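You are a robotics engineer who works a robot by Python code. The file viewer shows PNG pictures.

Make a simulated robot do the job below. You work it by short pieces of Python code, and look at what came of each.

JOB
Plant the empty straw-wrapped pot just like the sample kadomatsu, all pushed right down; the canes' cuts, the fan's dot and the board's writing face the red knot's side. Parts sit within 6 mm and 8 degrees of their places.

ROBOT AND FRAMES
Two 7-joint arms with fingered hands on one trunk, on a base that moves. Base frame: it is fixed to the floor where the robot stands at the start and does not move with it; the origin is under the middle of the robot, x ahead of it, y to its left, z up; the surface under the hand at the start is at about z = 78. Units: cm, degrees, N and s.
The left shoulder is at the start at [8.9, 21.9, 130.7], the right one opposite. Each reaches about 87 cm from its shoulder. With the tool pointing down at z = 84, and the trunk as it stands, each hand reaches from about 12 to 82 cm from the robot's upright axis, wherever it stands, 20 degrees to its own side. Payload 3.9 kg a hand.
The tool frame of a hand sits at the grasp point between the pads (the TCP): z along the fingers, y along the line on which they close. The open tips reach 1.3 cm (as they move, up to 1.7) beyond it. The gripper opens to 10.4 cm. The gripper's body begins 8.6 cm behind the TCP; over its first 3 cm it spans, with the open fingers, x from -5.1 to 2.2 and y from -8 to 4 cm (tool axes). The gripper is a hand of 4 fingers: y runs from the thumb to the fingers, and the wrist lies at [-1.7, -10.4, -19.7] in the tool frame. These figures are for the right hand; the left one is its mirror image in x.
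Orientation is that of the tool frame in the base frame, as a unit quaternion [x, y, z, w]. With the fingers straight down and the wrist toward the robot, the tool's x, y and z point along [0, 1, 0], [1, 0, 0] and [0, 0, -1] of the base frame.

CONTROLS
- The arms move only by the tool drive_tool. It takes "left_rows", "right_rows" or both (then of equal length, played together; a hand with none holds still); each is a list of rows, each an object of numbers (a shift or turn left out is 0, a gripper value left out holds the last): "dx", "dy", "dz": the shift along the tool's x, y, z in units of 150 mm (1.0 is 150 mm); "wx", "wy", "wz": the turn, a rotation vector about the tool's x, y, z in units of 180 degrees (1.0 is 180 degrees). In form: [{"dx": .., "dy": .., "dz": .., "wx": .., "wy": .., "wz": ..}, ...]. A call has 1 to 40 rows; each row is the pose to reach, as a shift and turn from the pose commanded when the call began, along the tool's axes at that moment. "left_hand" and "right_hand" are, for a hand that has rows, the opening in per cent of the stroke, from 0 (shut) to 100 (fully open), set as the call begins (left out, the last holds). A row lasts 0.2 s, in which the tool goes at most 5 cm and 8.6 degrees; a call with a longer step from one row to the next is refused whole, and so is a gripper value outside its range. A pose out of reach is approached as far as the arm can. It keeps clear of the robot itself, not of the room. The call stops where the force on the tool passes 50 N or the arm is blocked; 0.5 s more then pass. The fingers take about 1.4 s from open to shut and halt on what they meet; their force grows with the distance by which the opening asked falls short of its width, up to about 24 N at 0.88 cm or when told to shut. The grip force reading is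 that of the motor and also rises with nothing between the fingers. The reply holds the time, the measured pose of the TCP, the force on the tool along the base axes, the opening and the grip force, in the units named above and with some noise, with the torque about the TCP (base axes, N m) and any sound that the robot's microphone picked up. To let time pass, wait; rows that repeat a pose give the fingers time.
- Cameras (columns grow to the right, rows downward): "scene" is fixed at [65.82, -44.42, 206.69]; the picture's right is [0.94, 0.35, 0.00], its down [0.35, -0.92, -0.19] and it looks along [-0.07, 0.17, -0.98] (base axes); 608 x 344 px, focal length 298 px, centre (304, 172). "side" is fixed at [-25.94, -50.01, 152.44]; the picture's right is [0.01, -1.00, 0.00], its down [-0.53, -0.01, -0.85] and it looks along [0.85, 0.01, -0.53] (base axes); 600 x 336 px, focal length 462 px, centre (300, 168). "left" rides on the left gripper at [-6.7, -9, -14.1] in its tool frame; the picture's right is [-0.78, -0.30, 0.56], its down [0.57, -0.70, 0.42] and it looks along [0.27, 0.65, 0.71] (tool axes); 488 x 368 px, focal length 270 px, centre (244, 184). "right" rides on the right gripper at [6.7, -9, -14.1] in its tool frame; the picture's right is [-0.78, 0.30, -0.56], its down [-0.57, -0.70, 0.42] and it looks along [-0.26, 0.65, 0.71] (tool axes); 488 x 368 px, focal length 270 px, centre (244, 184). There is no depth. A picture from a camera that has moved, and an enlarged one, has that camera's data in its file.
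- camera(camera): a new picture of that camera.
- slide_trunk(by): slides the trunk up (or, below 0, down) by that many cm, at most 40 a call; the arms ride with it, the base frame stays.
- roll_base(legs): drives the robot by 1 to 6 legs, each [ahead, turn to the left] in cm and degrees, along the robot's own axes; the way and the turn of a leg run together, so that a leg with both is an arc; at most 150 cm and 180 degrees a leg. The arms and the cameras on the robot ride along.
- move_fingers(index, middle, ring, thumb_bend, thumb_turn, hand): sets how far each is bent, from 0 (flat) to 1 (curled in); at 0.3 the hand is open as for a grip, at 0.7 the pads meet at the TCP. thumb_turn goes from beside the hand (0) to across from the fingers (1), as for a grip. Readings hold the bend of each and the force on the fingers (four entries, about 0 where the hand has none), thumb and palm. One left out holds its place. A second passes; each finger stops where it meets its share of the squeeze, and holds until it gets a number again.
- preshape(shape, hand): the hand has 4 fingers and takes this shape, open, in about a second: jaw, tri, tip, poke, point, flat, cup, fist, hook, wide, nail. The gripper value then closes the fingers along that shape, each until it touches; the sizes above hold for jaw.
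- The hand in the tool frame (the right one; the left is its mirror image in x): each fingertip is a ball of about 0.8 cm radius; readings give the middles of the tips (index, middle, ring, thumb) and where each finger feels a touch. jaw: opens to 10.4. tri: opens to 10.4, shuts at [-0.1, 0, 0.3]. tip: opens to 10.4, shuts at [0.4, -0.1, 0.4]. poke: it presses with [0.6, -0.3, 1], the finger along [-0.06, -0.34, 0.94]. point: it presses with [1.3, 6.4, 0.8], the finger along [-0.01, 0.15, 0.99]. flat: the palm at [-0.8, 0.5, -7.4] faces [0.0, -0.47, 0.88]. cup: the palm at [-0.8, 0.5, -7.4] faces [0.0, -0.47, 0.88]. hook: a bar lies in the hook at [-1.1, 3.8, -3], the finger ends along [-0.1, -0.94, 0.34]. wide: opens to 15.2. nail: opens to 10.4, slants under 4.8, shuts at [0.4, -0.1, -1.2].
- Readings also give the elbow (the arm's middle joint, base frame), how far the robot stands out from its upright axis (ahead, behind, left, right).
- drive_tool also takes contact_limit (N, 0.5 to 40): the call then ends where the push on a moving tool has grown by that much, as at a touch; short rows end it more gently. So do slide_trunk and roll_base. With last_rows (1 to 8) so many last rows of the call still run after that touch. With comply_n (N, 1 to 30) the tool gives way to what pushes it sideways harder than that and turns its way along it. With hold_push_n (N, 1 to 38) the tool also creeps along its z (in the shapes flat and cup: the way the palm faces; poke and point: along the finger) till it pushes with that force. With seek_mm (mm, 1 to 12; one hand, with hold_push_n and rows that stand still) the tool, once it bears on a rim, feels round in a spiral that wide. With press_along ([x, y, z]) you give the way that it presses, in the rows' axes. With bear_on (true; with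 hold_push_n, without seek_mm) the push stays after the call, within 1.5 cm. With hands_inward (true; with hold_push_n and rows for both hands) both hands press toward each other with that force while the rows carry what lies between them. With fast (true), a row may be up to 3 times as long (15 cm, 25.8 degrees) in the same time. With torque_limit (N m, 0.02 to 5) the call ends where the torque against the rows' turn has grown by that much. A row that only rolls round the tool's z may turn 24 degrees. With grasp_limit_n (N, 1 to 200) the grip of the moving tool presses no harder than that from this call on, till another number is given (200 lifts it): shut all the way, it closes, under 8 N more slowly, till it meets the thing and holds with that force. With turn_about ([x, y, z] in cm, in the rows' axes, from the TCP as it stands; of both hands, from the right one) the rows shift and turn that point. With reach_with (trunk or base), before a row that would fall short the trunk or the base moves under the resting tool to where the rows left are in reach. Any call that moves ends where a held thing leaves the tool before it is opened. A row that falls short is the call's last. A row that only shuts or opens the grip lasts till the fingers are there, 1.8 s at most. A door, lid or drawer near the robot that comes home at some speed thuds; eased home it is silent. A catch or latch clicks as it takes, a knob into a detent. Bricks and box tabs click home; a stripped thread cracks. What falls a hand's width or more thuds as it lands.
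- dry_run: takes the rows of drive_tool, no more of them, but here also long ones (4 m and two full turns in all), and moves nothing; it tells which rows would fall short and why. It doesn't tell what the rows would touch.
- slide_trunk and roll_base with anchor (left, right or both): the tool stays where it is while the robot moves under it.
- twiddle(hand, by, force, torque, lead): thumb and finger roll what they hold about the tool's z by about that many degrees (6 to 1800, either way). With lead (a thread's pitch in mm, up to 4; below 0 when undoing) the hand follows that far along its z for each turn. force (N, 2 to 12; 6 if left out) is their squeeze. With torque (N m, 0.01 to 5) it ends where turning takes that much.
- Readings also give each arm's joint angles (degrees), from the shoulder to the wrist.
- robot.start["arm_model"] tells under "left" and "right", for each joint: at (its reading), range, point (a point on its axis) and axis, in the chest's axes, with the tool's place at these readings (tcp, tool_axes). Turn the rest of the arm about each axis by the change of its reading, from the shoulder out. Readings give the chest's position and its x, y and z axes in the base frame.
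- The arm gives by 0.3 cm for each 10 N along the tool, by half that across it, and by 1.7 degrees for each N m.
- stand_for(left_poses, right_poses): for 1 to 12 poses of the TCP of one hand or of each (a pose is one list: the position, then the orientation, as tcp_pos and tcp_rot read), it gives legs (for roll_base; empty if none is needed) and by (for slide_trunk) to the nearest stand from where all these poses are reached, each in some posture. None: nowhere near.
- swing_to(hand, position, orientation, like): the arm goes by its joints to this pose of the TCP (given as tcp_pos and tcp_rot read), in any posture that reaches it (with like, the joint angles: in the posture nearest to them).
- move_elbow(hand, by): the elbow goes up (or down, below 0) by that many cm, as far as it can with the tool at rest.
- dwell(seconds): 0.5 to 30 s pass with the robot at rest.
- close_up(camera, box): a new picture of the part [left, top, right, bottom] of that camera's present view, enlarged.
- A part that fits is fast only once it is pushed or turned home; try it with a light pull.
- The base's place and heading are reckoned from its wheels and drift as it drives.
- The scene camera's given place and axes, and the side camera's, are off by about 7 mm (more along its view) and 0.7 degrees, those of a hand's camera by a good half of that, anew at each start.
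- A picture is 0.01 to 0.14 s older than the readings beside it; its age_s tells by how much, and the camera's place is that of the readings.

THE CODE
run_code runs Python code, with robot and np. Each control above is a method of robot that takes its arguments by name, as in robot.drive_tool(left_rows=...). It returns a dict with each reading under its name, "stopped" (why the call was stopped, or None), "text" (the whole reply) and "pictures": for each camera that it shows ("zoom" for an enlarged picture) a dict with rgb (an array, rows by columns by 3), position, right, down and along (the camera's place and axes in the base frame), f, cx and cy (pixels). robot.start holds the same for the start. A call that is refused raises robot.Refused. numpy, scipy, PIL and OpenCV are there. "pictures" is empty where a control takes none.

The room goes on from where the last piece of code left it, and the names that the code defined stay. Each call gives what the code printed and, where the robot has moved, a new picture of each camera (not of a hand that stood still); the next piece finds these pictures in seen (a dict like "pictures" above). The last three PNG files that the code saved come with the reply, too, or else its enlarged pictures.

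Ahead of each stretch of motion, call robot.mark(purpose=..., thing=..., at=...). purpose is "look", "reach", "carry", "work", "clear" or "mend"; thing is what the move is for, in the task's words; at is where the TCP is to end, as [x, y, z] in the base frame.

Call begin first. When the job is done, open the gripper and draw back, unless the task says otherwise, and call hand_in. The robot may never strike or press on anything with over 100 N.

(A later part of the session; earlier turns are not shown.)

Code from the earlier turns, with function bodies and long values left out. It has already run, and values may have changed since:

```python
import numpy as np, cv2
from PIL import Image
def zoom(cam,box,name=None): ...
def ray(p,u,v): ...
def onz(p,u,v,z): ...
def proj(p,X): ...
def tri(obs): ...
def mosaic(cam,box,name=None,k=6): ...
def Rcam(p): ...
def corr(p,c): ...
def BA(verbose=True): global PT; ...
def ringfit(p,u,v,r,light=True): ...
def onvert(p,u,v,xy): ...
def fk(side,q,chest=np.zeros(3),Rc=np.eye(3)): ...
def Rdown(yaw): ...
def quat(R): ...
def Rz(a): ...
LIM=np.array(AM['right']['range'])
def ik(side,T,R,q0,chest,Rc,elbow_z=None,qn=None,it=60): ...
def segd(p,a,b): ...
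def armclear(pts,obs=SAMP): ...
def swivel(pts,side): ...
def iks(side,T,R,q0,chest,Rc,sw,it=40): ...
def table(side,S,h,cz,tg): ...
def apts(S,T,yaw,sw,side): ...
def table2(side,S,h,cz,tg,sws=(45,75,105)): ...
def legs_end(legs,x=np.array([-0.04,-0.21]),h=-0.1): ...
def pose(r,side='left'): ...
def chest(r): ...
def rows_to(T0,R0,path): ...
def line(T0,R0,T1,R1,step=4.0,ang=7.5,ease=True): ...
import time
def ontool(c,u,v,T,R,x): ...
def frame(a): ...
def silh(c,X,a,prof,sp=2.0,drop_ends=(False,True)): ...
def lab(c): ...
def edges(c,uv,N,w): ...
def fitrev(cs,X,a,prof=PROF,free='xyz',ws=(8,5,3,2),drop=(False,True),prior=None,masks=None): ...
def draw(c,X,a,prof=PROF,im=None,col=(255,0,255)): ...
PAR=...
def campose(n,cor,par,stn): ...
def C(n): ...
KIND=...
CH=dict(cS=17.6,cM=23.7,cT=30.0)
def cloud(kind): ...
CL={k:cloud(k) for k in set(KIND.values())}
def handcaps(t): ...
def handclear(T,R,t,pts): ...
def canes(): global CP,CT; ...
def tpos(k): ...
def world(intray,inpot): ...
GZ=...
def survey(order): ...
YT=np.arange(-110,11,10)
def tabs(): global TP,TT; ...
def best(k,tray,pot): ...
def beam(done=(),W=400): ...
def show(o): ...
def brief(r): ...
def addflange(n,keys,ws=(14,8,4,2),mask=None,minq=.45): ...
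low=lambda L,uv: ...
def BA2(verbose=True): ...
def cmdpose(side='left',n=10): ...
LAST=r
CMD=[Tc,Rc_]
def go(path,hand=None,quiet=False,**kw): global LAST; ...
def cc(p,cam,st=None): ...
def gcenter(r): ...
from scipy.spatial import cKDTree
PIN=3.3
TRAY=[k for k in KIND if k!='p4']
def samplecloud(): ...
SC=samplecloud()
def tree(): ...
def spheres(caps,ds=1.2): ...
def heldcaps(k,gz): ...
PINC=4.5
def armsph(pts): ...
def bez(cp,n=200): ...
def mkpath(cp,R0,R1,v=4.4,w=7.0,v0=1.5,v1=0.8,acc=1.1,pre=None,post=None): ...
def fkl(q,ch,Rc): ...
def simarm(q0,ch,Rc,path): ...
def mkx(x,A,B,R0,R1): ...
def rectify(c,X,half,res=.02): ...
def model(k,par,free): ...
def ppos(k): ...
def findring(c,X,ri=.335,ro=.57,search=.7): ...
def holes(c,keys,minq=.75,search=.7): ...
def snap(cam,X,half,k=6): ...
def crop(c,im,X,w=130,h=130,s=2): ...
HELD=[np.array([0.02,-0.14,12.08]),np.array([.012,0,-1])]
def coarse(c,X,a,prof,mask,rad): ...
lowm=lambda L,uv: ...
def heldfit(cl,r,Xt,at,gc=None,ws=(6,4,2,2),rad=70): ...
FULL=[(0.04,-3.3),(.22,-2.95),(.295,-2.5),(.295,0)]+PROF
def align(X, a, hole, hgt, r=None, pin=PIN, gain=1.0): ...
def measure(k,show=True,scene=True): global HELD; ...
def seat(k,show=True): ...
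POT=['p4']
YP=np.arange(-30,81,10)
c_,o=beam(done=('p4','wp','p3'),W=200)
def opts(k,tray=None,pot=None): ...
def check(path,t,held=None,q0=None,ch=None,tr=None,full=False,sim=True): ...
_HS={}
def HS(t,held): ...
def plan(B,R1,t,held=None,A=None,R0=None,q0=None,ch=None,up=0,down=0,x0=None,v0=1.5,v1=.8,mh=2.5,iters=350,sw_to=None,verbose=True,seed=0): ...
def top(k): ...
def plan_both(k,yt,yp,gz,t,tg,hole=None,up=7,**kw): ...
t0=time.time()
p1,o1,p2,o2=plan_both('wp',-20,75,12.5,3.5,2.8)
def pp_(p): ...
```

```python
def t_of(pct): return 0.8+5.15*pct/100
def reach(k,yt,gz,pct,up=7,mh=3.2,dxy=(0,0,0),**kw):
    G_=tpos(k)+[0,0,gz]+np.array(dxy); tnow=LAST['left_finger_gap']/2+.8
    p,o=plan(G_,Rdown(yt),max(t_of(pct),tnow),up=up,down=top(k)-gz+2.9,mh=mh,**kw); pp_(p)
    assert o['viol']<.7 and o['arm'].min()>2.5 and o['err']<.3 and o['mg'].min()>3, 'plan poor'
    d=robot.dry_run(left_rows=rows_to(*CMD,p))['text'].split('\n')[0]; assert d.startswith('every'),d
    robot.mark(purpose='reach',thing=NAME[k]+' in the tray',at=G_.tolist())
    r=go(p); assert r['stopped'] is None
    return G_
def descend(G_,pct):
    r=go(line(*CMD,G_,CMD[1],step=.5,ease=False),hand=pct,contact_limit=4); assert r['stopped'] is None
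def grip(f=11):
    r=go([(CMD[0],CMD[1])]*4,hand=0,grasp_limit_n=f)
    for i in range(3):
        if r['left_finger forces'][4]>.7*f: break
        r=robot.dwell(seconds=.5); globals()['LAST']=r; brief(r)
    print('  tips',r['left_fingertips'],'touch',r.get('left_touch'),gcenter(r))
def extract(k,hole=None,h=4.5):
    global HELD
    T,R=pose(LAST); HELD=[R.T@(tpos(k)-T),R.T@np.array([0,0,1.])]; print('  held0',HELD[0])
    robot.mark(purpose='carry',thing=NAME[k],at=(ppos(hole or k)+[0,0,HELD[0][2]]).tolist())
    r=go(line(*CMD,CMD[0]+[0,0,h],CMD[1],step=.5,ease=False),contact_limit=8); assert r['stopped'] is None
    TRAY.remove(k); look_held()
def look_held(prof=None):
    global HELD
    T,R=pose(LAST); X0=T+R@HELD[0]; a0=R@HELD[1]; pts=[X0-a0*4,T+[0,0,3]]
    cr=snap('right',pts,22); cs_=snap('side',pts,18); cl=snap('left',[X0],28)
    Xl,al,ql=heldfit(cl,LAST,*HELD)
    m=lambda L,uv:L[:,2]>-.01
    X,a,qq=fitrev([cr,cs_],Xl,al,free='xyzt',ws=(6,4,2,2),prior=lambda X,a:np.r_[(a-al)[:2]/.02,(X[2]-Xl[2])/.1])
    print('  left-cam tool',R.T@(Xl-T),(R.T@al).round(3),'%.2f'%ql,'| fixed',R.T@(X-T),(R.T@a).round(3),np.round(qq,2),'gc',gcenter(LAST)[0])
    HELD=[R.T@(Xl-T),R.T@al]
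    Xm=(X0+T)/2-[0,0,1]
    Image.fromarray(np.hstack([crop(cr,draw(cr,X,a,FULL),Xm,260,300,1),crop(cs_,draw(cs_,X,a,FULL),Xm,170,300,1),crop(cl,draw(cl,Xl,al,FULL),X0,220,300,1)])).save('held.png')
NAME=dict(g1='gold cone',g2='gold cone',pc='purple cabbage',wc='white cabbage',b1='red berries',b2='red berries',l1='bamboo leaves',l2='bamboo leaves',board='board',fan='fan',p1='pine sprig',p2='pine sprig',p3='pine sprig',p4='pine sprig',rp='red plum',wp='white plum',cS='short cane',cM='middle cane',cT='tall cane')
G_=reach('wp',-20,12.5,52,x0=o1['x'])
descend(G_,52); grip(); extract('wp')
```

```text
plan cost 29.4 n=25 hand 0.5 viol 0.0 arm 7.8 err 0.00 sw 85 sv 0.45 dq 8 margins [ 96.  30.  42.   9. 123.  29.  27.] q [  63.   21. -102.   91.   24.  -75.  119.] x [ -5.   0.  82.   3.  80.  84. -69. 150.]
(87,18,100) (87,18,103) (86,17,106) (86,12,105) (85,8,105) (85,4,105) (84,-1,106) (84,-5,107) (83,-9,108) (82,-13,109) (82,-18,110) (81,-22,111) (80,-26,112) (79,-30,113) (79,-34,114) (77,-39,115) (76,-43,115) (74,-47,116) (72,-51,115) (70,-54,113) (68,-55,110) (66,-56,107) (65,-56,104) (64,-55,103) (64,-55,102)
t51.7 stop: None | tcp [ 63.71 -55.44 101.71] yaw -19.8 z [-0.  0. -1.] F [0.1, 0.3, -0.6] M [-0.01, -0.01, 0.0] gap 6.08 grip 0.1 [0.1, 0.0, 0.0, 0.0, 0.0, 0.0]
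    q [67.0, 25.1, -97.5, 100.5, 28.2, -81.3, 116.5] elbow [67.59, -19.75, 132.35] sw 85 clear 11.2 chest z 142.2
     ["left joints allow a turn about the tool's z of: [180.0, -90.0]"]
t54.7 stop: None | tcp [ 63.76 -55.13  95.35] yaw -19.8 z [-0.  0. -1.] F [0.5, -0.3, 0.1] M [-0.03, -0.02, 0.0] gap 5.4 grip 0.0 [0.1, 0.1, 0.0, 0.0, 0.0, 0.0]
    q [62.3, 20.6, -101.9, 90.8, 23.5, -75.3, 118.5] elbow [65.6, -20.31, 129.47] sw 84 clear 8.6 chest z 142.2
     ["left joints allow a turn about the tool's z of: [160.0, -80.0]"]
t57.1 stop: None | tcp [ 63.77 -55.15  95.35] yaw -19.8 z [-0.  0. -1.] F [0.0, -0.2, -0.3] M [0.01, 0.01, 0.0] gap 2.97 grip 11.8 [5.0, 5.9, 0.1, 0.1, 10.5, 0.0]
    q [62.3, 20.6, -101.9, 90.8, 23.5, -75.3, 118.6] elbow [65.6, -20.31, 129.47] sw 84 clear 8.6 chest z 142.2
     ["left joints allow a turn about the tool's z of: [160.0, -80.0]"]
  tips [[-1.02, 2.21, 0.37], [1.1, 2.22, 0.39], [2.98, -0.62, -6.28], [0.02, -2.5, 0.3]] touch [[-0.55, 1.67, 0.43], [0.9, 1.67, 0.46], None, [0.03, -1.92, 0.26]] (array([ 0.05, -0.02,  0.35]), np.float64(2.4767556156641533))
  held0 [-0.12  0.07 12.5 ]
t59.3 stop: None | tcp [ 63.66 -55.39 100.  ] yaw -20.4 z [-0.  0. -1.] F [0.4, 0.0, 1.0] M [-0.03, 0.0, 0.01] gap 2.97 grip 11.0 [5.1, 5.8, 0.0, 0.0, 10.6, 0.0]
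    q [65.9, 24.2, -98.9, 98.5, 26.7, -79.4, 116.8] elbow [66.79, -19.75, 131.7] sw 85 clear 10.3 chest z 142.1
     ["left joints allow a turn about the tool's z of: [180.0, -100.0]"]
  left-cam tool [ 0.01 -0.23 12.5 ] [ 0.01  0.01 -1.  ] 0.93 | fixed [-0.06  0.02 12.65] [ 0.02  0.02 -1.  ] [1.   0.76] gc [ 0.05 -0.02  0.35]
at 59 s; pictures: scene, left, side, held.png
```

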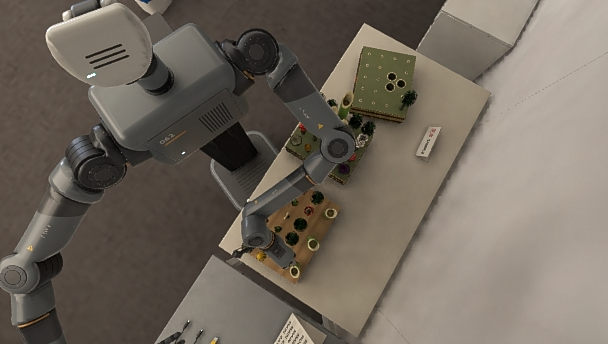

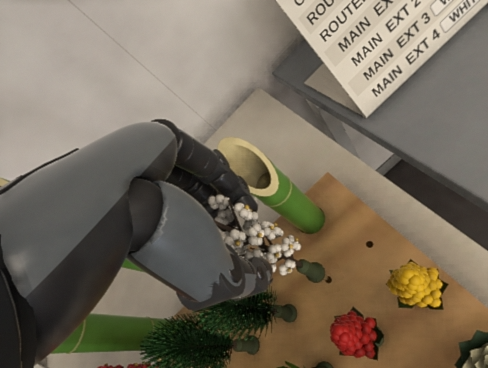

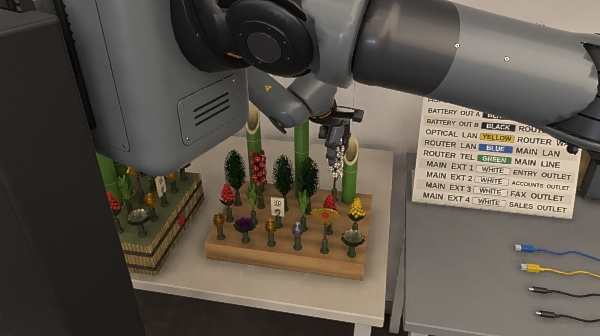

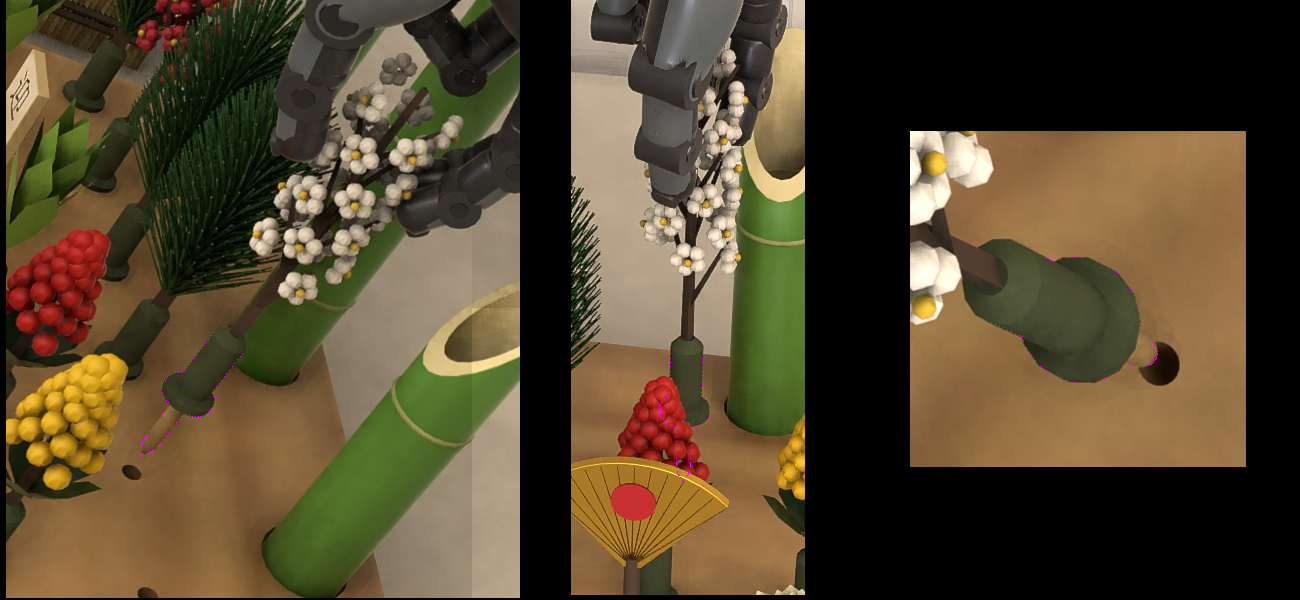

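```python
def carry(k,yp,hole=None,mh=3.2,up=1.5,hov=2.5,**kw):
    hole=hole or k; gz=round(float(HELD[0][2]),1); pin=PINC if k in CH else PIN
    R1=Rdown(yp); B=ppos(hole)-R1@HELD[0]
    p,o=plan(B,R1,round(LAST['left_finger_gap']/2+.95,1),(k,gz),up=up,down=pin+hov,mh=mh,v0=1.2,**kw); pp_(p)
    assert o['viol']<.7 and o['arm'].min()>2.5 and o['err']<.3 and o['mg'].min()>3, 'plan poor'
    d=robot.dry_run(left_rows=rows_to(*CMD,p))['text'].split('\n')[0]; assert d.startswith('every'),d
    r=go(p); assert r['stopped'] is None
def lineup(k,hole=None,scene=True):
    hole=hole or k
    X,a,Hh,qq=measure(hole,scene=False); assert qq>.5
    T1,R1=align(X,a,Hh,1.1); go(line(*CMD,T1,R1,step=1.0,ang=2))
    X,a,Hh,qq=measure(hole,scene=scene); assert qq>.5
    return X,a,Hh
def insert(k,X,a,Hh,hole=None,lim=6):
    hole=hole or k
    assert np.linalg.norm((X-a*PIN-Hh)[:2])<.45
    robot.mark(purpose='work',thing=NAME[k]+', pushed down into its hole',at=(ppos(hole)+[0,0,HELD[0][2]]).tolist())
    T1,R1=align(X,a,Hh,0.5,gain=0); T2,R2=align(X,a,Hh,-PIN-.45,gain=0)
    r=go([(T1,R1)]+line(T1,R1,T2,R2,step=.45,ease=False),contact_limit=lim)
    T,R=pose(LAST); h=(T+R@HELD[0])[2]-PAR['pot'][0]; print('  flange height by arm %.2f'%h); return h
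def release(k,pct,hole=None):
    hole=hole or k
    robot.mark(purpose='clear',thing=NAME[k],at=(CMD[0]+[0,0,7]).tolist())
    go([],hand=pct); POT.append(hole)
    im=seat(hole); T,R=pose(LAST); cl=snap('left',[ppos(hole)],25)
    Image.fromarray(np.hstack([crop(cl,draw(cl,ppos(hole),[0,0,1]),ppos(hole),s=2.5),im])).save('seat.png')
carry('wp',75,x0=o2['x'])
X,a,Hh=lineup('wp')
h=insert('wp',X,a,Hh)
if h<.15: release('wp',50)
```

```text
plan cost 31.3 n=27 hand 1.3 viol 0.0 arm 7.2 err 0.00 sw 141 sv 0.34 dq 6 margins [ 93.  30.  49.  15. 113.  25.  21.] q [ 33. 105. -96. 108.  45. -53. 151.] x [ 42.  -1. 109. -67.  91.  79.  -2. 119.]
(64,-55,102) (64,-55,104) (64,-55,108) (65,-56,112) (68,-56,116) (71,-55,118) (75,-54,118) (79,-51,117) (81,-48,116) (83,-44,115) (84,-40,114) (85,-36,113) (86,-32,112) (86,-28,112) (86,-24,111) (86,-19,111) (85,-15,111) (85,-11,110) (84,-7,110) (84,-2,110) (83,2,110) (82,6,109) (82,10,109) (81,13,108) (81,15,107) (81,17,106) (81,17,105)
t65.1 stop: None | tcp [ 80.76  17.48 104.77] yaw 75.1 z [-0. -0. -1.] F [0.0, -0.3, -0.1] M [0.01, 0.02, 0.03] gap 2.97 grip 11.1 [5.2, 6.1, 0.0, 0.1, 10.4, 0.1]
    q [33.2, 115.1, -91.2, 116.0, 50.3, -55.0, 144.7] elbow [55.16, 14.41, 151.77] sw 139 clear 10.4 chest z 142.0
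     ["left joints allow a turn about the tool's z of: [50.0, -70.0]"]
  tool [ 0.2  -0.18 12.4 ] tilt [0.3 0.4] q 0.86 tip-hole [-0.03  0.15  2.54] hole-model [-0.07 -0.09  0.  ] 0.99 gc [ 0.05 -0.11  0.34]
t65.8 stop: None | tcp [ 80.65  17.24 103.4 ] yaw 74.7 z [ 0.  0. -1.] F [0.2, 0.9, -0.1] M [0.0, -0.02, -0.01] gap 2.97 grip 11.3 [5.2, 6.1, 0.0, 0.1, 10.4, 0.0]
    q [32.2, 112.7, -91.7, 114.8, 47.9, -54.8, 147.4] elbow [55.61, 14.43, 150.82] sw 139 clear 9.2 chest z 142.0
     ["left joints allow a turn about the tool's z of: [50.0, -70.0]"]
  tool [ 0.12 -0.18 12.4 ] tilt [-0.4  0.2] q 0.92 tip-hole [ 0.08 -0.09  1.17] hole-model [-0.11 -0.02  0.  ] 0.91 gc [ 0.05 -0.11  0.34]
  scene-left [0.1  0.02 0.  ] [0.8827160493827161]
    cmd [80.55 17.32 98.85] 0.13
t68.9 stop: stopped in row 11 (left hand): the force on the tool changed by as much as was asked; the commanded pose now lies on the row's line, as far along as the tool got | tcp [80.55 17.27 98.93] yaw 74.9 z [ 0.01  0.01 -1.  ] F [-0.2, -0.5, 1.3] M [0.02, 0.02, -0.02] gap 2.96 grip 11.2 [5.4, 6.4, 0.1, 0.1, 10.7, 0.0]
    q [29.6, 105.5, -92.7, 108.8, 44.5, -53.1, 151.7] elbow [57.39, 14.32, 147.26] sw 141 clear 7.3 chest z 142.0
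     ["left joints allow a turn about the tool's z of: [50.0, -70.0]", "stopped in row 11 (left hand): the force on the tool changed by as much as was asked; the commanded pose now lies on the row's line, as far along as the tool got"]
  flange height by arm 0.00
t70.5 stop: None | tcp [80.49 17.36 98.82] yaw 74.7 z [ 0.01  0.   -1.  ] F [0.2, 0.0, 0.7] M [-0.01, -0.01, 0.0] gap 5.21 grip 0.1 [0.0, 0.0, 0.0, 0.1, 0.1, 0.1]
    q [29.4, 105.5, -92.8, 108.9, 44.2, -53.0, 151.9] elbow [57.39, 14.32, 147.26] sw 141 clear 7.2 chest z 142.0
     ["left joints allow a turn about the tool's z of: [50.0, -70.0]"]
  seat wp height -0.03 q 0.90 xy-fit [-0.04 -0.  ]
at 71 s; pictures: scene, left, side, crop.png, seat.png
```

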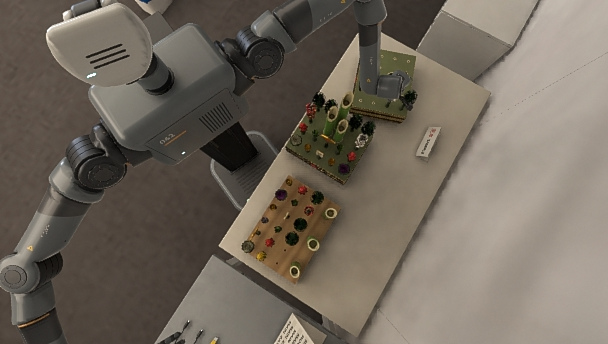

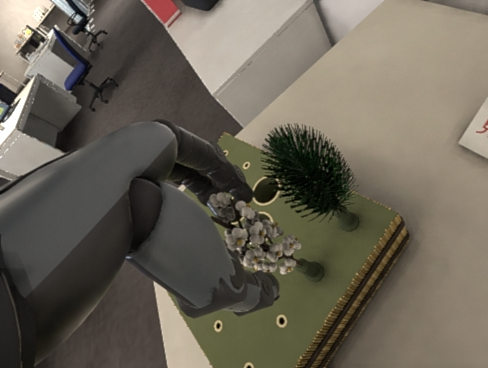

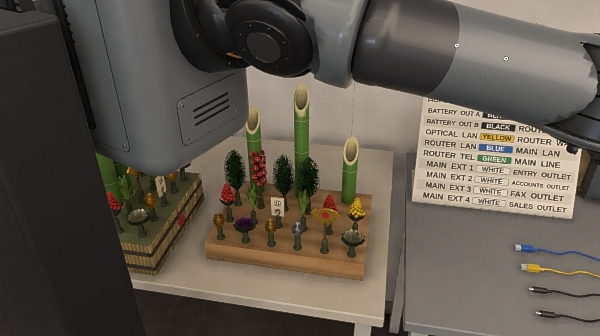

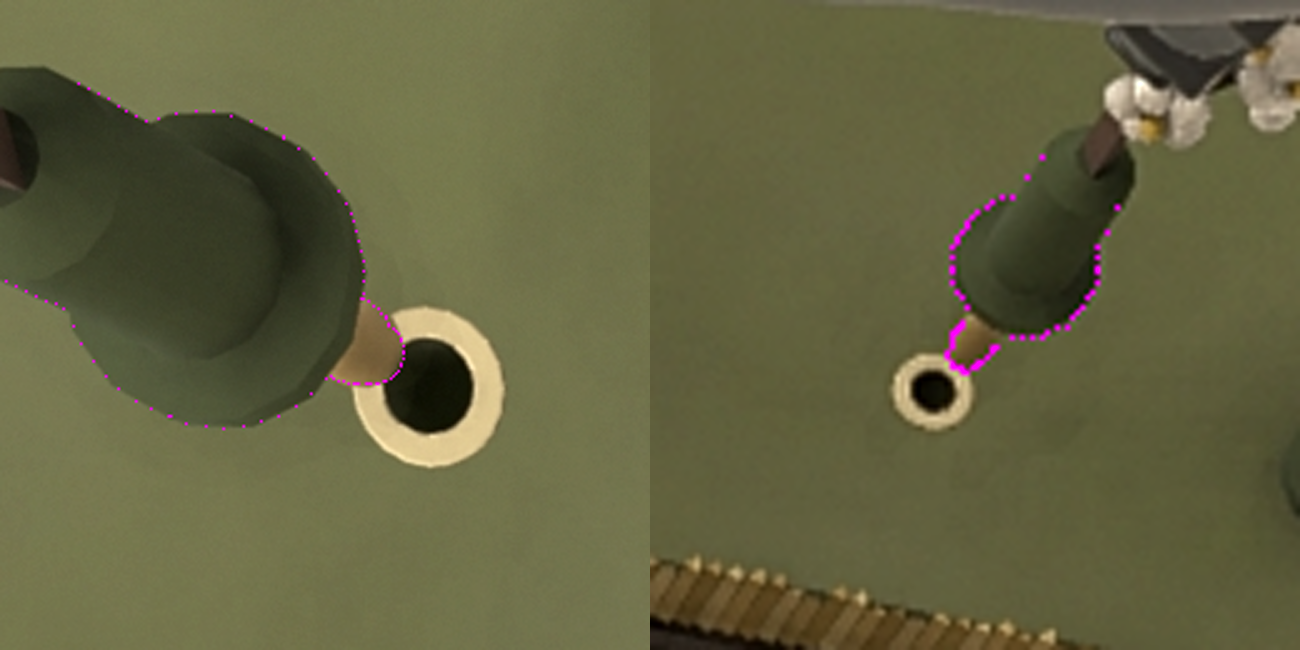

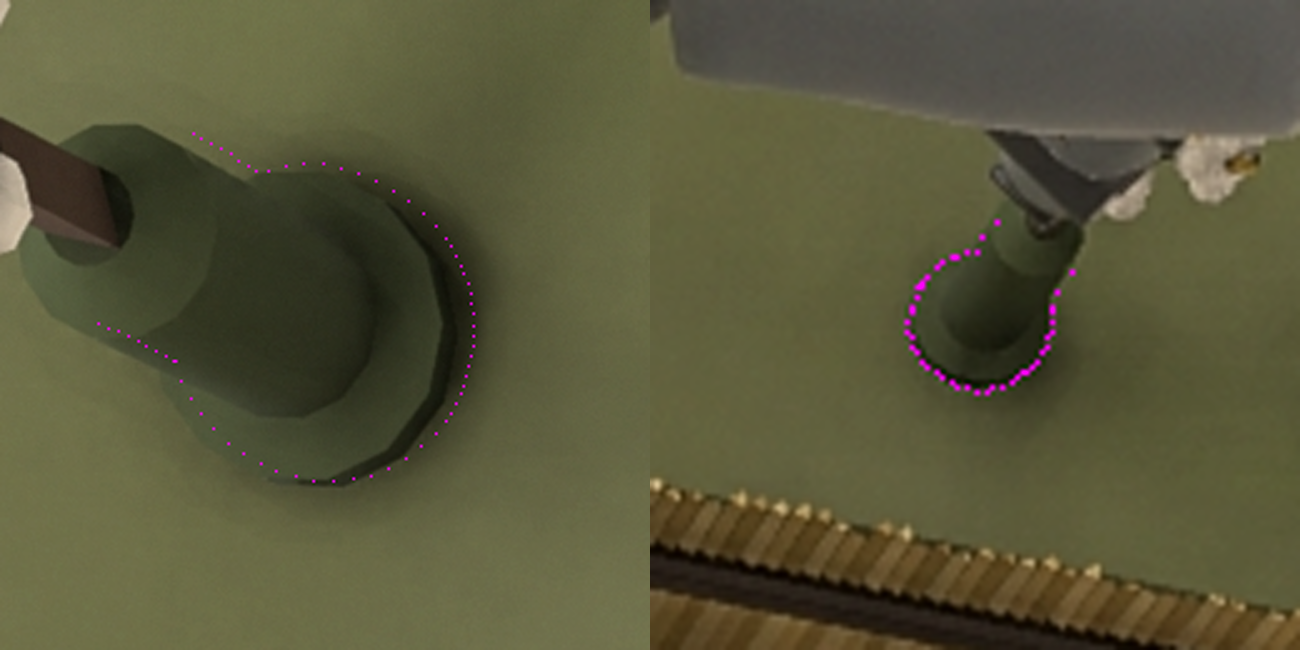

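```python
def opts2(k,gz,pct,hole=None,ys=range(-120,31,10),yps=range(-30,101,10),pctp=None):
    hole=hole or k; t=t_of(pct)
    w=world([j for j in TRAY if j!=k],[]); w=w[np.linalg.norm(w[:,:2]-tpos(k)[:2],axis=1)<22]
    print(k,'tray',' '.join('%d:%.1f'%(y,min(handclear(tpos(k)+[0,0,gz+h],Rdown(y),t,w) for h in(0,2,5))) for y in ys))
    w=world([],POT); t=t_of(pctp or pct)
    print(hole,'pot ',' '.join('%d:%.1f'%(y,min(handclear(ppos(hole)+[0,0,gz+h],Rdown(y),t,w) for h in(0,2,5))) for y in yps))
opts2('p3',12.0,55); opts2('p2',12,55); opts2('p1',12,55)
```

```text
p3 tray -120:-2.4 -110:-1.3 -100:-0.9 -90:-0.8 -80:-0.4 -70:0.0 -60:0.5 -50:0.2 -40:0.2 -30:0.3 -20:0.4 -10:-0.3 0:-0.5 10:-0.4 20:-0.3 30:-0.4
p3 pot  -30:-0.0 -20:0.7 -10:1.3 0:2.0 10:2.6 20:2.1 30:1.6 40:1.2 50:1.1 60:0.4 70:-0.2 80:-0.8 90:-1.0 100:-1.1
p2 tray -120:-0.8 -110:-0.8 -100:-1.0 -90:-0.8 -80:-0.8 -70:-0.8 -60:-0.4 -50:-0.5 -40:-0.5 -30:0.0 -20:0.3 -10:0.1 0:0.0 10:-0.3 20:-0.7 30:-0.9
p2 pot  -30:10.4 -20:10.9 -10:11.5 0:12.1 10:12.5 20:11.4 30:10.6 40:10.2 50:10.2 60:10.2 70:10.2 80:9.8 90:9.6 100:9.5
p1 tray -120:-0.6 -110:-0.6 -100:-0.8 -90:-0.7 -80:-0.8 -70:-0.6 -60:-0.2 -50:-0.5 -40:-0.4 -30:0.1 -20:0.7 -10:0.8 0:1.0 10:1.4 20:1.8 30:1.4
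p1 pot  -30:16.0 -20:16.4 -10:16.9 0:17.5 10:16.2 20:14.8 30:13.6 40:12.9 50:12.7 60:13.0 70:13.0 80:13.5 90:14.2 100:14.1
at 71 s; pictures: none, as the robot has not moved
```

```python
G_=reach('p3',-60,12.0,55,up=7)
descend(G_,55); grip(); extract('p3')
```

```text
plan cost 29.8 n=28 hand 0.4 viol 0.0 arm 7.6 err 0.00 sw 78 sv 0.38 dq 6 margins [ 96.  31.  55.   9. 114.  47.  22.] q [ 48.  42. -92. 103.   9. -47.  76.] x [  2.  12. 102.  -9.  92.  70. -59. 140.]
(81,17,101) (81,17,104) (81,16,106) (83,12,106) (84,8,106) (85,4,107) (85,0,107) (85,-3,108) (85,-7,109) (85,-10,109) (85,-13,110) (84,-16,111) (83,-19,112) (83,-22,113) (82,-25,114) (81,-28,115) (79,-31,116) (78,-35,116) (76,-38,117) (75,-41,118) (72,-44,118) (69,-47,117) (67,-49,114) (66,-50,110) (65,-50,107) (65,-49,105) (65,-49,103) (65,-49,102)
t76.6 stop: None | tcp [ 64.65 -49.37 101.56] yaw -60.2 z [ 0. -0. -1.] F [-0.3, -0.2, -0.3] M [-0.03, -0.01, 0.02] gap 5.19 grip 0.0 [0.0, 0.0, 0.0, 0.0, 0.0, 0.0]
    q [52.9, 47.1, -89.6, 114.4, 16.5, -53.3, 74.0] elbow [68.29, -6.42, 130.86] sw 81 clear 8.5 chest z 141.9
     ["left joints allow a turn about the tool's z of: [50.0, -110.0]"]
t79.9 stop: None | tcp [ 64.82 -49.33  94.83] yaw -60.2 z [ 0. -0. -1.] F [0.7, 0.3, 0.3] M [0.01, -0.03, 0.0] gap 5.59 grip 0.1 [0.0, 0.1, 0.0, 0.0, 0.0, 0.0]
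    q [47.4, 41.6, -91.7, 103.1, 9.3, -47.1, 76.0] elbow [66.85, -7.64, 127.64] sw 78 clear 5.6 chest z 142.0
     ["left joints allow a turn about the tool's z of: [240.0, -110.0]"]
t81.8 stop: None | tcp [ 64.79 -49.36  94.84] yaw -60.2 z [ 0. -0. -1.] F [0.7, -1.0, -0.7] M [-0.04, 0.03, 0.0] gap 3.91 grip 10.8 [5.5, 5.3, 0.0, 0.0, 10.1, 0.1]
    q [47.4, 41.6, -91.6, 103.1, 9.2, -47.1, 76.0] elbow [66.85, -7.64, 127.64] sw 78 clear 5.8 chest z 142.0
     ["left joints allow a turn about the tool's z of: [240.0, -110.0]"]
  tips [[-0.95, 2.7, 0.35], [1.04, 2.73, 0.4], [3.0, -0.7, -6.22], [0.08, -3.07, 0.28]] touch [[-0.71, 2.24, 0.42], [0.95, 2.12, 0.36], None, [0.11, -2.42, 0.31]] (array([ 0.09, -0.09,  0.34]), np.float64(2.9782468271682365))
  held0 [-0.03 -0.07 11.99]
t84.0 stop: None | tcp [ 64.52 -49.27  99.17] yaw -60.2 z [ 0. -0. -1.] F [-0.5, -0.4, 0.0] M [0.0, -0.02, -0.01] gap 3.84 grip 10.6 [5.5, 5.1, 0.0, 0.0, 10.1, 0.0]
    q [51.3, 45.4, -90.7, 110.9, 14.0, -51.3, 75.0] elbow [67.81, -7.3, 129.8] sw 80 clear 7.8 chest z 142.0
     ["left joints allow a turn about the tool's z of: [60.0, -90.0]"]
  left-cam tool [ 0.46 -0.12 11.99] [-0.01  0.03 -1.  ] 0.79 | fixed [ 0.45  0.01 12.01] [-0.02  0.03 -1.  ] [1.   0.62] gc [ 0.09 -0.09  0.34]
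at 84 s; pictures: scene, left, side, held.png
```

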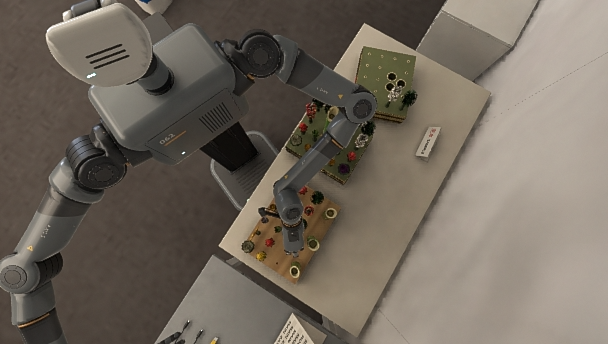

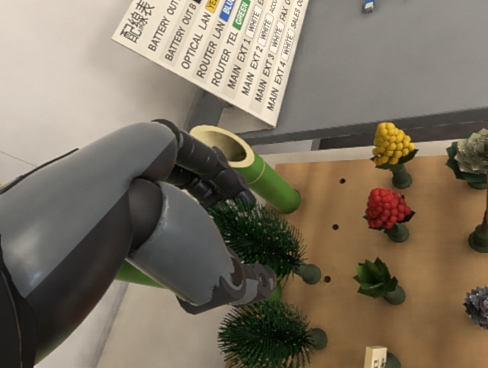

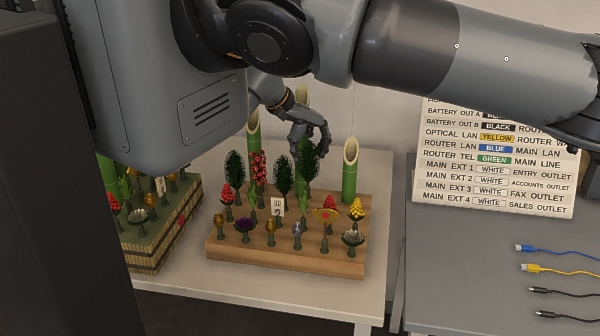

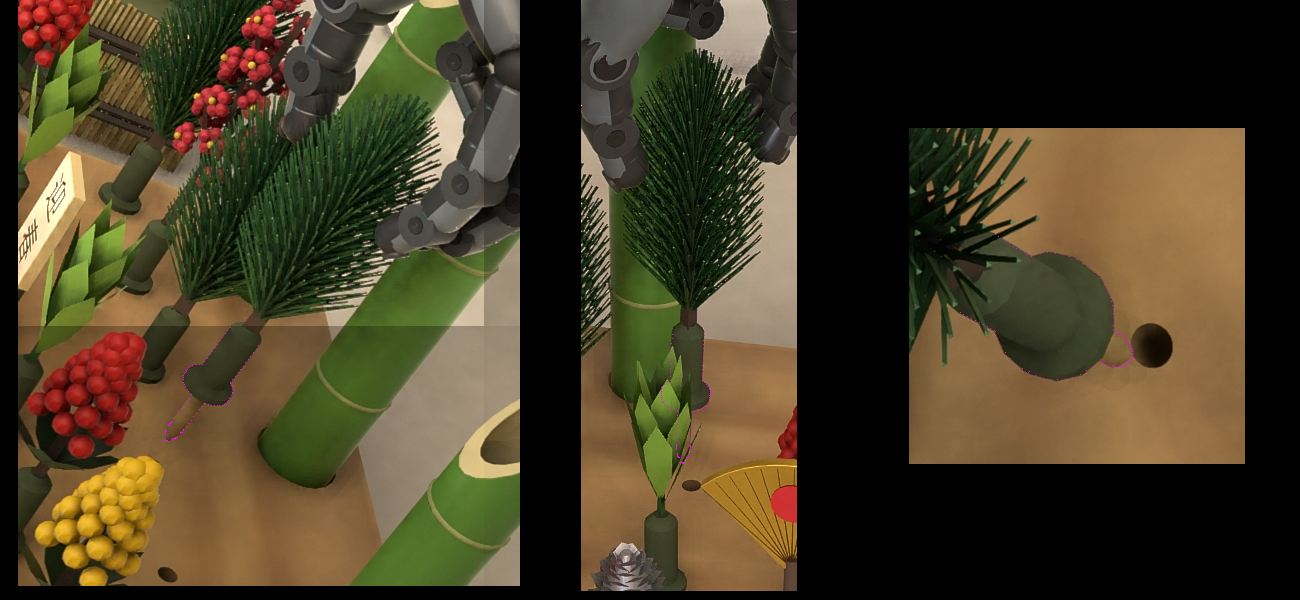

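```python
carry('p3',32)
X,a,Hh=lineup('p3')
h=insert('p3',X,a,Hh)
if h<.15: release('p3',56)
```

```text
plan cost 92.7 n=36 hand 0.5 viol 0.1 arm 8.7 err 0.01 sw 155 sv 0.07 dq 13 margins [82.  6. 27. 10. 93. 44. -5.] q [  41.  104. -118.   80.  -22.  -10.  177.] x [ 92.  56.  96. -44.  75.  86.  -2.  64.]
(65,-49,101) (65,-49,104) (65,-49,108) (65,-49,112) (65,-49,116) (66,-49,120) (66,-49,125) (67,-49,129) (69,-48,133) (72,-46,133) (74,-43,130) (76,-41,127) (78,-39,124) (79,-37,120) (81,-34,117) (82,-32,114) (83,-29,111) (84,-25,109) (85,-22,107) (85,-18,105) (86,-13,105) (86,-9,105) (87,-5,107) (87,-1,108) (87,3,111) (87,6,113) (86,10,116) (86,13,118) (86,16,121) (86,21,121) (86,23,117) (86,23,113) (86,23,110) (86,23,107) (86,24,106) (86,24,104)
Traceback (most recent call last):
  File "code56", line 2, in <module>
    carry('p3',32)
    ~~~~~^^^^^^^^^
  File "code53", line 6, in carry
    assert o['viol']<.7 and o['arm'].min()>2.5 and o['err']<.3 and o['mg'].min()>3, 'plan poor'
           ^^^^^^^^^^^^^^^^^^^^^^^^^^^^^^^^^^^^^^^^^^^^^^^^^^^^^^^^^^^^^^^^^^^^^^^
AssertionError: plan poor
at 84 s; pictures: none, as the robot has not moved
```

```python
ch,Rc=chest(LAST); tr0=cKDTree(SC)
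def armc(pts,tr):
    s=armsph(pts); return (tr.query(s[0])[0]-s[1]).min()
PL=[('p3',-60,15),('p2',-20,10),('p1',15,30),('b1',-30,10),('rp',-100,80),('g1',-20,-10),('l1',-40,-20),('pc',-30,10),('g2',5,10),('board',-9.5,10),('b2',-40,80),('l2',-50,40),('fan',-9.5,10),('wc',-100,60),('cS',10,30),('cM',10,30),('cT',10,30)]
for cz in (142,148):
  print('trunk',cz); ch2=ch.copy(); ch2[2]=cz
  for k,yt,yp in PL:
    out='';gz=GZ[KIND[k]][0]
    for sw in (30,40,50,60,75,90):
        q,e,pts=iks('left',tpos(k)+[0,0,gz],Rdown(yt),[30,30,-70,100,0,-60,90],ch2,Rc,sw); mg=np.minimum(q-LIM[:,0],LIM[:,1]-q)
        out+=' %s%4.1f/%3d(j%d)'%('F' if e>.3 else ' ',armc(pts,tr0),mg.min(),mg.argmin()+1)
    out+=' || pot'
    for sw in (50,75,100):
        q,e,pts=iks('left',ppos(k)+[0,0,gz],Rdown(yp),[-30,50,20,90,40,-40,20],ch2,Rc,sw); mg=np.minimum(q-LIM[:,0],LIM[:,1]-q)
        out+=' %s%4.1f/%3d(j%d)'%('F' if e>.3 else ' ',armc(pts,tr0),mg.min(),mg.argmin()+1)
    print('%-5s'%k,out)
```

```text
trunk 142
p3       3.6/ 42(j4)   2.3/ 42(j4)   1.7/ 41(j4)   2.7/ 41(j4)   6.5/ 40(j4)  12.2/ 40(j4) || pot  10.8/ 41(j1)  13.7/ 31(j1)  15.5/ 23(j1)
p2       3.6/ 38(j6)   2.2/ 36(j6)   1.1/ 36(j6)   2.4/ 36(j4)   6.8/ 34(j4)  12.9/ 33(j4) || pot  15.1/ 44(j1)  18.7/ 35(j1)  21.2/ 28(j1)
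p1       5.4/ 21(j6)   3.3/ 19(j6)   0.8/ 18(j6)   0.4/ 19(j6)   4.1/ 21(j6)   9.8/ 23(j7) || pot  15.1/ 45(j1)  18.6/ 37(j1)  20.9/ 31(j1)
b1       6.7/ 28(j4)   6.4/ 28(j4)   5.2/ 27(j4)   3.1/ 26(j4)   1.2/ 26(j4)   3.7/ 25(j4) || pot  18.6/ 35(j1)  23.5/ 24(j1)  26.1/ 16(j1)
rp       4.4/ 31(j4)   3.1/ 30(j4)   1.7/ 29(j4)   0.8/ 29(j4)   2.3/ 28(j4)   6.4/ 28(j4) || pot  14.5/ 41(j1)  18.0/ 30(j1)  20.0/ 21(j1)
g1       6.1/ 30(j4)   5.2/ 29(j4)   1.9/ 29(j4)   0.7/ 28(j4)   4.0/ 24(j3)   9.3/ 11(j3) || pot  17.8/ 32(j1)  22.4/ 20(j1)  25.1/ 11(j1)
l1       5.5/ 31(j4)   5.0/ 30(j4)   2.6/ 29(j4)   0.8/ 29(j4)   2.4/ 28(j4)   7.2/ 28(j4) || pot  18.6/ 36(j1)  23.2/ 26(j1)  25.5/ 18(j1)
pc       4.7/ 35(j4)   2.3/ 34(j4)   0.1/ 33(j4)   1.0/ 32(j4)   6.1/ 26(j3)  12.1/ 15(j3) || pot   8.4/ 23(j1)   9.1/ 13(j1)   9.1/  6(j1)
g2       4.4/ 17(j6)   4.4/ 15(j6)   6.2/ 15(j6)   9.0/ 16(j6)  14.2/ 15(j7)  20.0/  6(j7) || pot  11.3/ 25(j1)  13.5/ 13(j1)  14.0/  5(j1)
board    3.7/ 31(j6)   2.5/ 29(j6)   2.9/ 28(j6)   4.9/ 28(j6)   9.6/ 29(j6)  15.4/ 27(j7) || pot  14.9/ 27(j1)  18.0/ 13(j1)  19.3/  3(j1)
b2       6.6/ 36(j2)   6.5/ 39(j2)   7.8/ 41(j2)   9.9/ 43(j2)  14.0/ 43(j3)  18.9/ 33(j3) || pot  -0.5/ 30(j6)   0.7/ 30(j1)   1.5/ 28(j1)
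l2       3.7/ 44(j4)   2.4/ 43(j4)   2.2/ 42(j4)   3.9/ 41(j4)   8.2/ 41(j4)  14.0/ 32(j3) || pot   8.5/ 28(j1)   9.2/ 18(j1)   9.2/ 10(j1)
fan     10.7/ 19(j6)  11.4/ 18(j6)  13.2/ 18(j6)  15.8/ 19(j6)  20.3/ 22(j6)  25.4/ 25(j7) || pot  15.9/ 30(j1)  18.9/ 16(j1)  19.7/  5(j1)
wc       9.0/ 31(j2)   9.0/ 34(j2)  10.0/ 36(j2)  11.7/ 38(j2)  15.1/ 38(j2)  19.2/ 34(j3) || pot  14.4/ 31(j1)  18.4/ 19(j1)  20.6/ 10(j1)
cS      20.1/ 16(j2)  20.2/ 19(j2)  20.7/ 22(j2)  21.7/ 24(j2)  23.6/ 26(j2)  25.8/ 26(j2) || pot  12.0/ 34(j1)  14.1/ 21(j1)  15.1/ 11(j1)
cM       3.3/ 19(j6)   1.6/ 18(j6)   0.2/ 18(j6)   1.0/ 19(j6)   5.8/ 22(j6)  12.1/ 25(j4) || pot  16.3/ 32(j1)  19.3/ 17(j1)  20.7/  3(j1)
cT       8.3/  6(j6)   8.4/  6(j6)   9.1/  6(j6)  10.5/  8(j6)  14.4/ 13(j6)  19.8/ 19(j6) || pot  16.1/ 35(j1)  20.3/ 18(j1)  22.3/  1(j1)
trunk 148
p3       8.1/ 43(j2)   6.5/ 48(j2)   6.1/ 52(j2)   7.0/ 52(j4)  10.4/ 52(j4)  15.3/ 40(j3) || pot  10.5/ 45(j1)  13.5/ 37(j1)  15.4/ 33(j1)
p2       7.9/ 45(j2)   5.9/ 45(j6)   5.5/ 44(j6)   6.6/ 44(j6)  10.5/ 44(j6)  15.8/ 35(j3) || pot  15.0/ 48(j4)  18.0/ 44(j1)  20.2/ 41(j1)
p1       8.5/ 29(j6)   6.3/ 27(j6)   4.8/ 26(j6)   4.9/ 26(j6)   7.7/ 27(j6)  12.3/ 21(j7) || pot  15.1/ 38(j4)  17.5/ 40(j4)  19.2/ 40(j4)
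b1       9.2/ 41(j4)   8.5/ 41(j4)   7.0/ 40(j4)   5.0/ 40(j4)   3.8/ 39(j4)   5.9/ 33(j3) || pot  19.5/ 40(j1)  22.6/ 33(j1)  24.6/ 28(j1)
rp       7.7/ 41(j4)   6.2/ 40(j4)   4.8/ 39(j4)   4.4/ 39(j4)   5.9/ 38(j4)   9.1/ 38(j4) || pot  14.2/ 45(j1)  17.7/ 37(j1)  19.7/ 32(j1)
g1       8.7/ 44(j4)   7.2/ 43(j4)   5.0/ 42(j4)   4.4/ 40(j3)   6.8/ 24(j3)  10.8/ 11(j3) || pot  19.5/ 37(j1)  23.0/ 28(j1)  25.1/ 22(j1)
l1       9.0/ 43(j4)   7.3/ 43(j4)   5.4/ 42(j4)   4.3/ 42(j4)   5.7/ 41(j4)   9.5/ 30(j3) || pot  18.8/ 42(j1)  21.8/ 35(j1)  23.9/ 31(j1)
pc       8.1/ 48(j4)   5.7/ 48(j4)   4.6/ 47(j4)   5.4/ 39(j3)   9.1/ 26(j3)  13.8/ 14(j3) || pot   8.9/ 28(j1)   9.1/ 19(j1)   9.1/ 16(j1)
g2       9.3/ 25(j6)   9.4/ 24(j6)  10.6/ 24(j6)  12.7/ 24(j7)  17.2/ 15(j7)  22.3/  6(j7) || pot  12.1/ 30(j1)  13.7/ 19(j1)  14.0/ 14(j1)
board    8.3/ 39(j6)   7.2/ 37(j6)   7.3/ 36(j6)   8.9/ 36(j6)  12.9/ 35(j7)  18.0/ 25(j3) || pot  15.9/ 31(j1)  18.4/ 19(j1)  19.3/ 12(j1)
b2      11.4/ 32(j2)  11.5/ 35(j2)  12.4/ 37(j2)  13.9/ 38(j2)  17.5/ 38(j2)  21.7/ 28(j3) || pot  -0.6/ 38(j6)   0.5/ 36(j1)   1.4/ 33(j7)
l2       8.3/ 43(j2)   6.8/ 47(j2)   6.7/ 50(j2)   7.9/ 51(j2)  11.7/ 42(j3)  16.8/ 29(j3) || pot   8.4/ 32(j1)   9.1/ 23(j1)   9.2/ 19(j1)
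fan     15.0/ 24(j2)  15.6/ 26(j2)  17.0/ 27(j6)  19.2/ 27(j2)  23.2/ 25(j2)  27.6/ 22(j2) || pot  16.5/ 33(j1)  18.7/ 22(j1)  19.6/ 14(j1)
wc      14.5/ 26(j2)  14.5/ 28(j2)  15.2/ 30(j2)  16.5/ 31(j2)  19.1/ 31(j2)  22.5/ 28(j3) || pot  15.5/ 35(j1)  18.8/ 25(j1)  20.7/ 20(j1)
cS      26.9/ 10(j2)  26.8/ 12(j2)  27.0/ 14(j2)  27.5/ 15(j2)  28.5/ 16(j2)  30.0/ 16(j2) || pot  11.8/ 37(j1)  13.9/ 27(j1)  15.1/ 21(j1)
cM       7.3/ 27(j6)   5.3/ 26(j6)   4.6/ 25(j6)   5.6/ 26(j6)   9.7/ 28(j6)  15.0/ 32(j6) || pot  16.5/ 34(j1)  19.4/ 22(j1)  20.8/ 12(j1)
cT      11.4/ 14(j6)  11.1/ 14(j6)  11.7/ 14(j6)  13.3/ 15(j6)  17.4/ 19(j6)  22.8/ 25(j6) || pot  16.8/ 37(j1)  20.7/ 23(j1)  22.6/ 10(j1)
at 84 s; pictures: none, as the robot has not moved
```

```python
def snap(cam,X,half,k=6):
    b=robot.camera(camera=cam)['pictures'][cam]; c=cc(b,cam); H,W=b['rgb'].shape[:2]
    uv=np.atleast_2d(proj(c,X)); l,t=np.maximum(uv.min(0)-half,0).astype(int); r_,b_=np.minimum(uv.max(0)+half,[W,H]).astype(int)
    return cc(mosaic(cam,[l,t,r_,b_],k=k),cam,'r2' if cam=='right' else None)
ch,Rc=chest(LAST); ch2=ch+[0,0,5.8]; A=CMD[0]+[0,0,5.8]
for sw in (35,42,50):
    q0,e,pts=iks('left',A,CMD[1],LAST['left_joint angles'],ch2,Rc,sw); print(sw,pts[3],q0.round())
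    p,o=plan(ppos('p3')+[0,0,12],Rdown(12),2.9,('p3',12.0),A=A,q0=q0,ch=ch2,up=.5,down=5.8,mh=3.2,iters=120,sw_to=75); pp_(p)
print(LAST['left_elbow'],LAST['trunk travel left (down, up)'])
```

```text
35 [ 54.77  -5.26 122.45] [ 16.  26. -54. 109.   8. -64.  36.]
plan cost 47.0 n=30 hand 0.9 viol 0.0 arm 4.5 err 0.00 sw 42 sv 0.31 dq 7 margins [ 42.  50.  94.  14. 120.  17. 137.] q [-18.  33.  34.  76.  37. -45.   1.] x [ 64.  38.  85. -41.  83. 106.   9. 117.]
(65,-49,107) (65,-49,110) (65,-49,114) (65,-49,119) (66,-49,123) (67,-48,127) (70,-45,129) (73,-42,128) (76,-39,126) (78,-36,124) (80,-32,123) (82,-29,121) (84,-25,120) (86,-21,119) (87,-17,119) (88,-13,119) (90,-8,119) (90,-4,119) (91,0,120) (91,4,121) (91,9,122) (91,13,123) (89,17,123) (88,21,121) (87,23,118) (86,23,114) (86,24,110) (86,24,107) (86,24,106) (85,24,104)
42 [ 57.25  -4.82 124.  ] [ 20.  31. -59. 109.   9. -62.  42.]
plan cost 40.1 n=29 hand 0.9 viol 0.0 arm 5.3 err 0.00 sw 52 sv 0.29 dq 7 margins [ 34.  54.  89.   7. 116.  23. 131.] q [-21.  37.  28.  76.  40. -42.   7.] x [ 57.  37.  84. -35.  89.  90.   6. 121.]
(65,-49,107) (65,-49,110) (65,-49,114) (65,-49,119) (66,-48,123) (67,-47,126) (70,-43,128) (72,-40,127) (74,-36,125) (76,-33,124) (78,-29,123) (79,-25,122) (81,-21,121) (82,-17,121) (83,-13,121) (84,-8,121) (85,-4,121) (85,-0,122) (86,4,123) (86,8,124) (86,13,124) (86,17,124) (86,20,121) (86,22,117) (86,23,113) (86,24,110) (86,24,107) (85,24,106) (85,24,104)
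50 [ 59.96  -4.63 126.04] [ 26.  35. -64. 110.  11. -60.  48.]
plan cost 37.4 n=29 hand 0.9 viol 0.0 arm 5.7 err 0.00 sw 61 sv 0.27 dq 8 margins [ 29.  59.  84.   6. 110.  30. 124.] q [-25.  43.  22.  77.  42. -37.  13.] x [ 54.  27.  81. -35.  86.  97.  12. 143.]
(65,-49,107) (65,-49,110) (65,-49,114) (65,-49,118) (66,-48,123) (68,-46,126) (70,-42,127) (73,-39,126) (75,-35,126) (77,-31,125) (78,-27,124) (80,-23,124) (82,-19,124) (83,-15,124) (84,-11,124) (85,-7,125) (86,-3,125) (87,1,126) (88,5,126) (88,10,126) (88,14,126) (88,18,124) (87,21,121) (86,22,117) (86,23,113) (86,24,110) (86,24,107) (86,24,105) (85,24,104)
[67.81, -7.3, 129.8] [-87.3, 6.7]
at 84 s; pictures: none, as the robot has not moved
```

```python
def sync(r):
    global LAST
    LAST=r; a,b,e=cmdpose(n=4); CMD[:]=[a,b]; brief(r); print('   cmd',a,e)
robot.mark(purpose='carry',thing='pine sprig',at=(ppos('p3')+[0,0,12]).tolist())
r=robot.slide_trunk(by=5.8); brief(r)
r=robot.move_elbow(hand='left',by=-8); sync(r)
R1=Rdown(12)
p,o=plan(ppos('p3')-R1@HELD[0],R1,2.9,('p3',12.0),up=.5,down=5.8,mh=3.2,sw_to=80); pp_(p)
```

```text
t85.3 stop: None | tcp [ 64.63 -49.37 105.04] yaw -60.2 z [ 0.  0. -1.] F [-0.3, 0.2, 0.2] M [-0.01, -0.02, 0.0] gap 3.84 grip 11.2 [5.3, 5.2, 0.1, 0.0, 10.1, 0.0]
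    q [51.3, 45.3, -90.8, 110.6, 13.9, -51.1, 75.0] elbow [67.92, -7.02, 135.96] sw 80 clear 12.0 chest z 147.8
t86.5 stop: None | tcp [ 64.6  -49.36 105.07] yaw -60.2 z [ 0.  0. -1.] F [-0.7, -0.6, -0.6] M [0.05, 0.01, 0.02] gap 3.83 grip 11.0 [5.5, 5.2, 0.0, 0.0, 10.0, 0.1]
    q [29.2, 37.3, -67.7, 109.9, 12.0, -59.0, 51.7] elbow [61.19, -4.82, 127.34] sw 55 clear 4.2 chest z 147.7
   cmd [ 64.72 -49.34 105.08] 0.14758234304589024
plan cost 34.6 n=29 hand 0.4 viol 0.0 arm 6.3 err 0.01 sw 77 sv 0.23 dq 10 margins [ 17.  61.  80.   8. 107.  32. 120.] q [-29.  51.  12.  77.  44. -31.  26.] x [ 59.  34.  90. -29.  84.  90.   3. 128.]
(65,-49,107) (65,-49,110) (65,-49,114) (65,-49,118) (66,-48,123) (68,-46,126) (70,-43,128) (73,-40,127) (75,-36,126) (77,-33,124) (79,-29,123) (81,-25,122) (82,-21,121) (83,-17,121) (84,-13,121) (85,-9,121) (86,-5,122) (87,-1,122) (87,4,123) (87,8,124) (87,12,124) (87,16,123) (86,20,121) (86,22,117) (86,23,113) (86,23,110) (86,23,107) (86,23,105) (86,23,104)
at 87 s; pictures: scene, right, left, side
```

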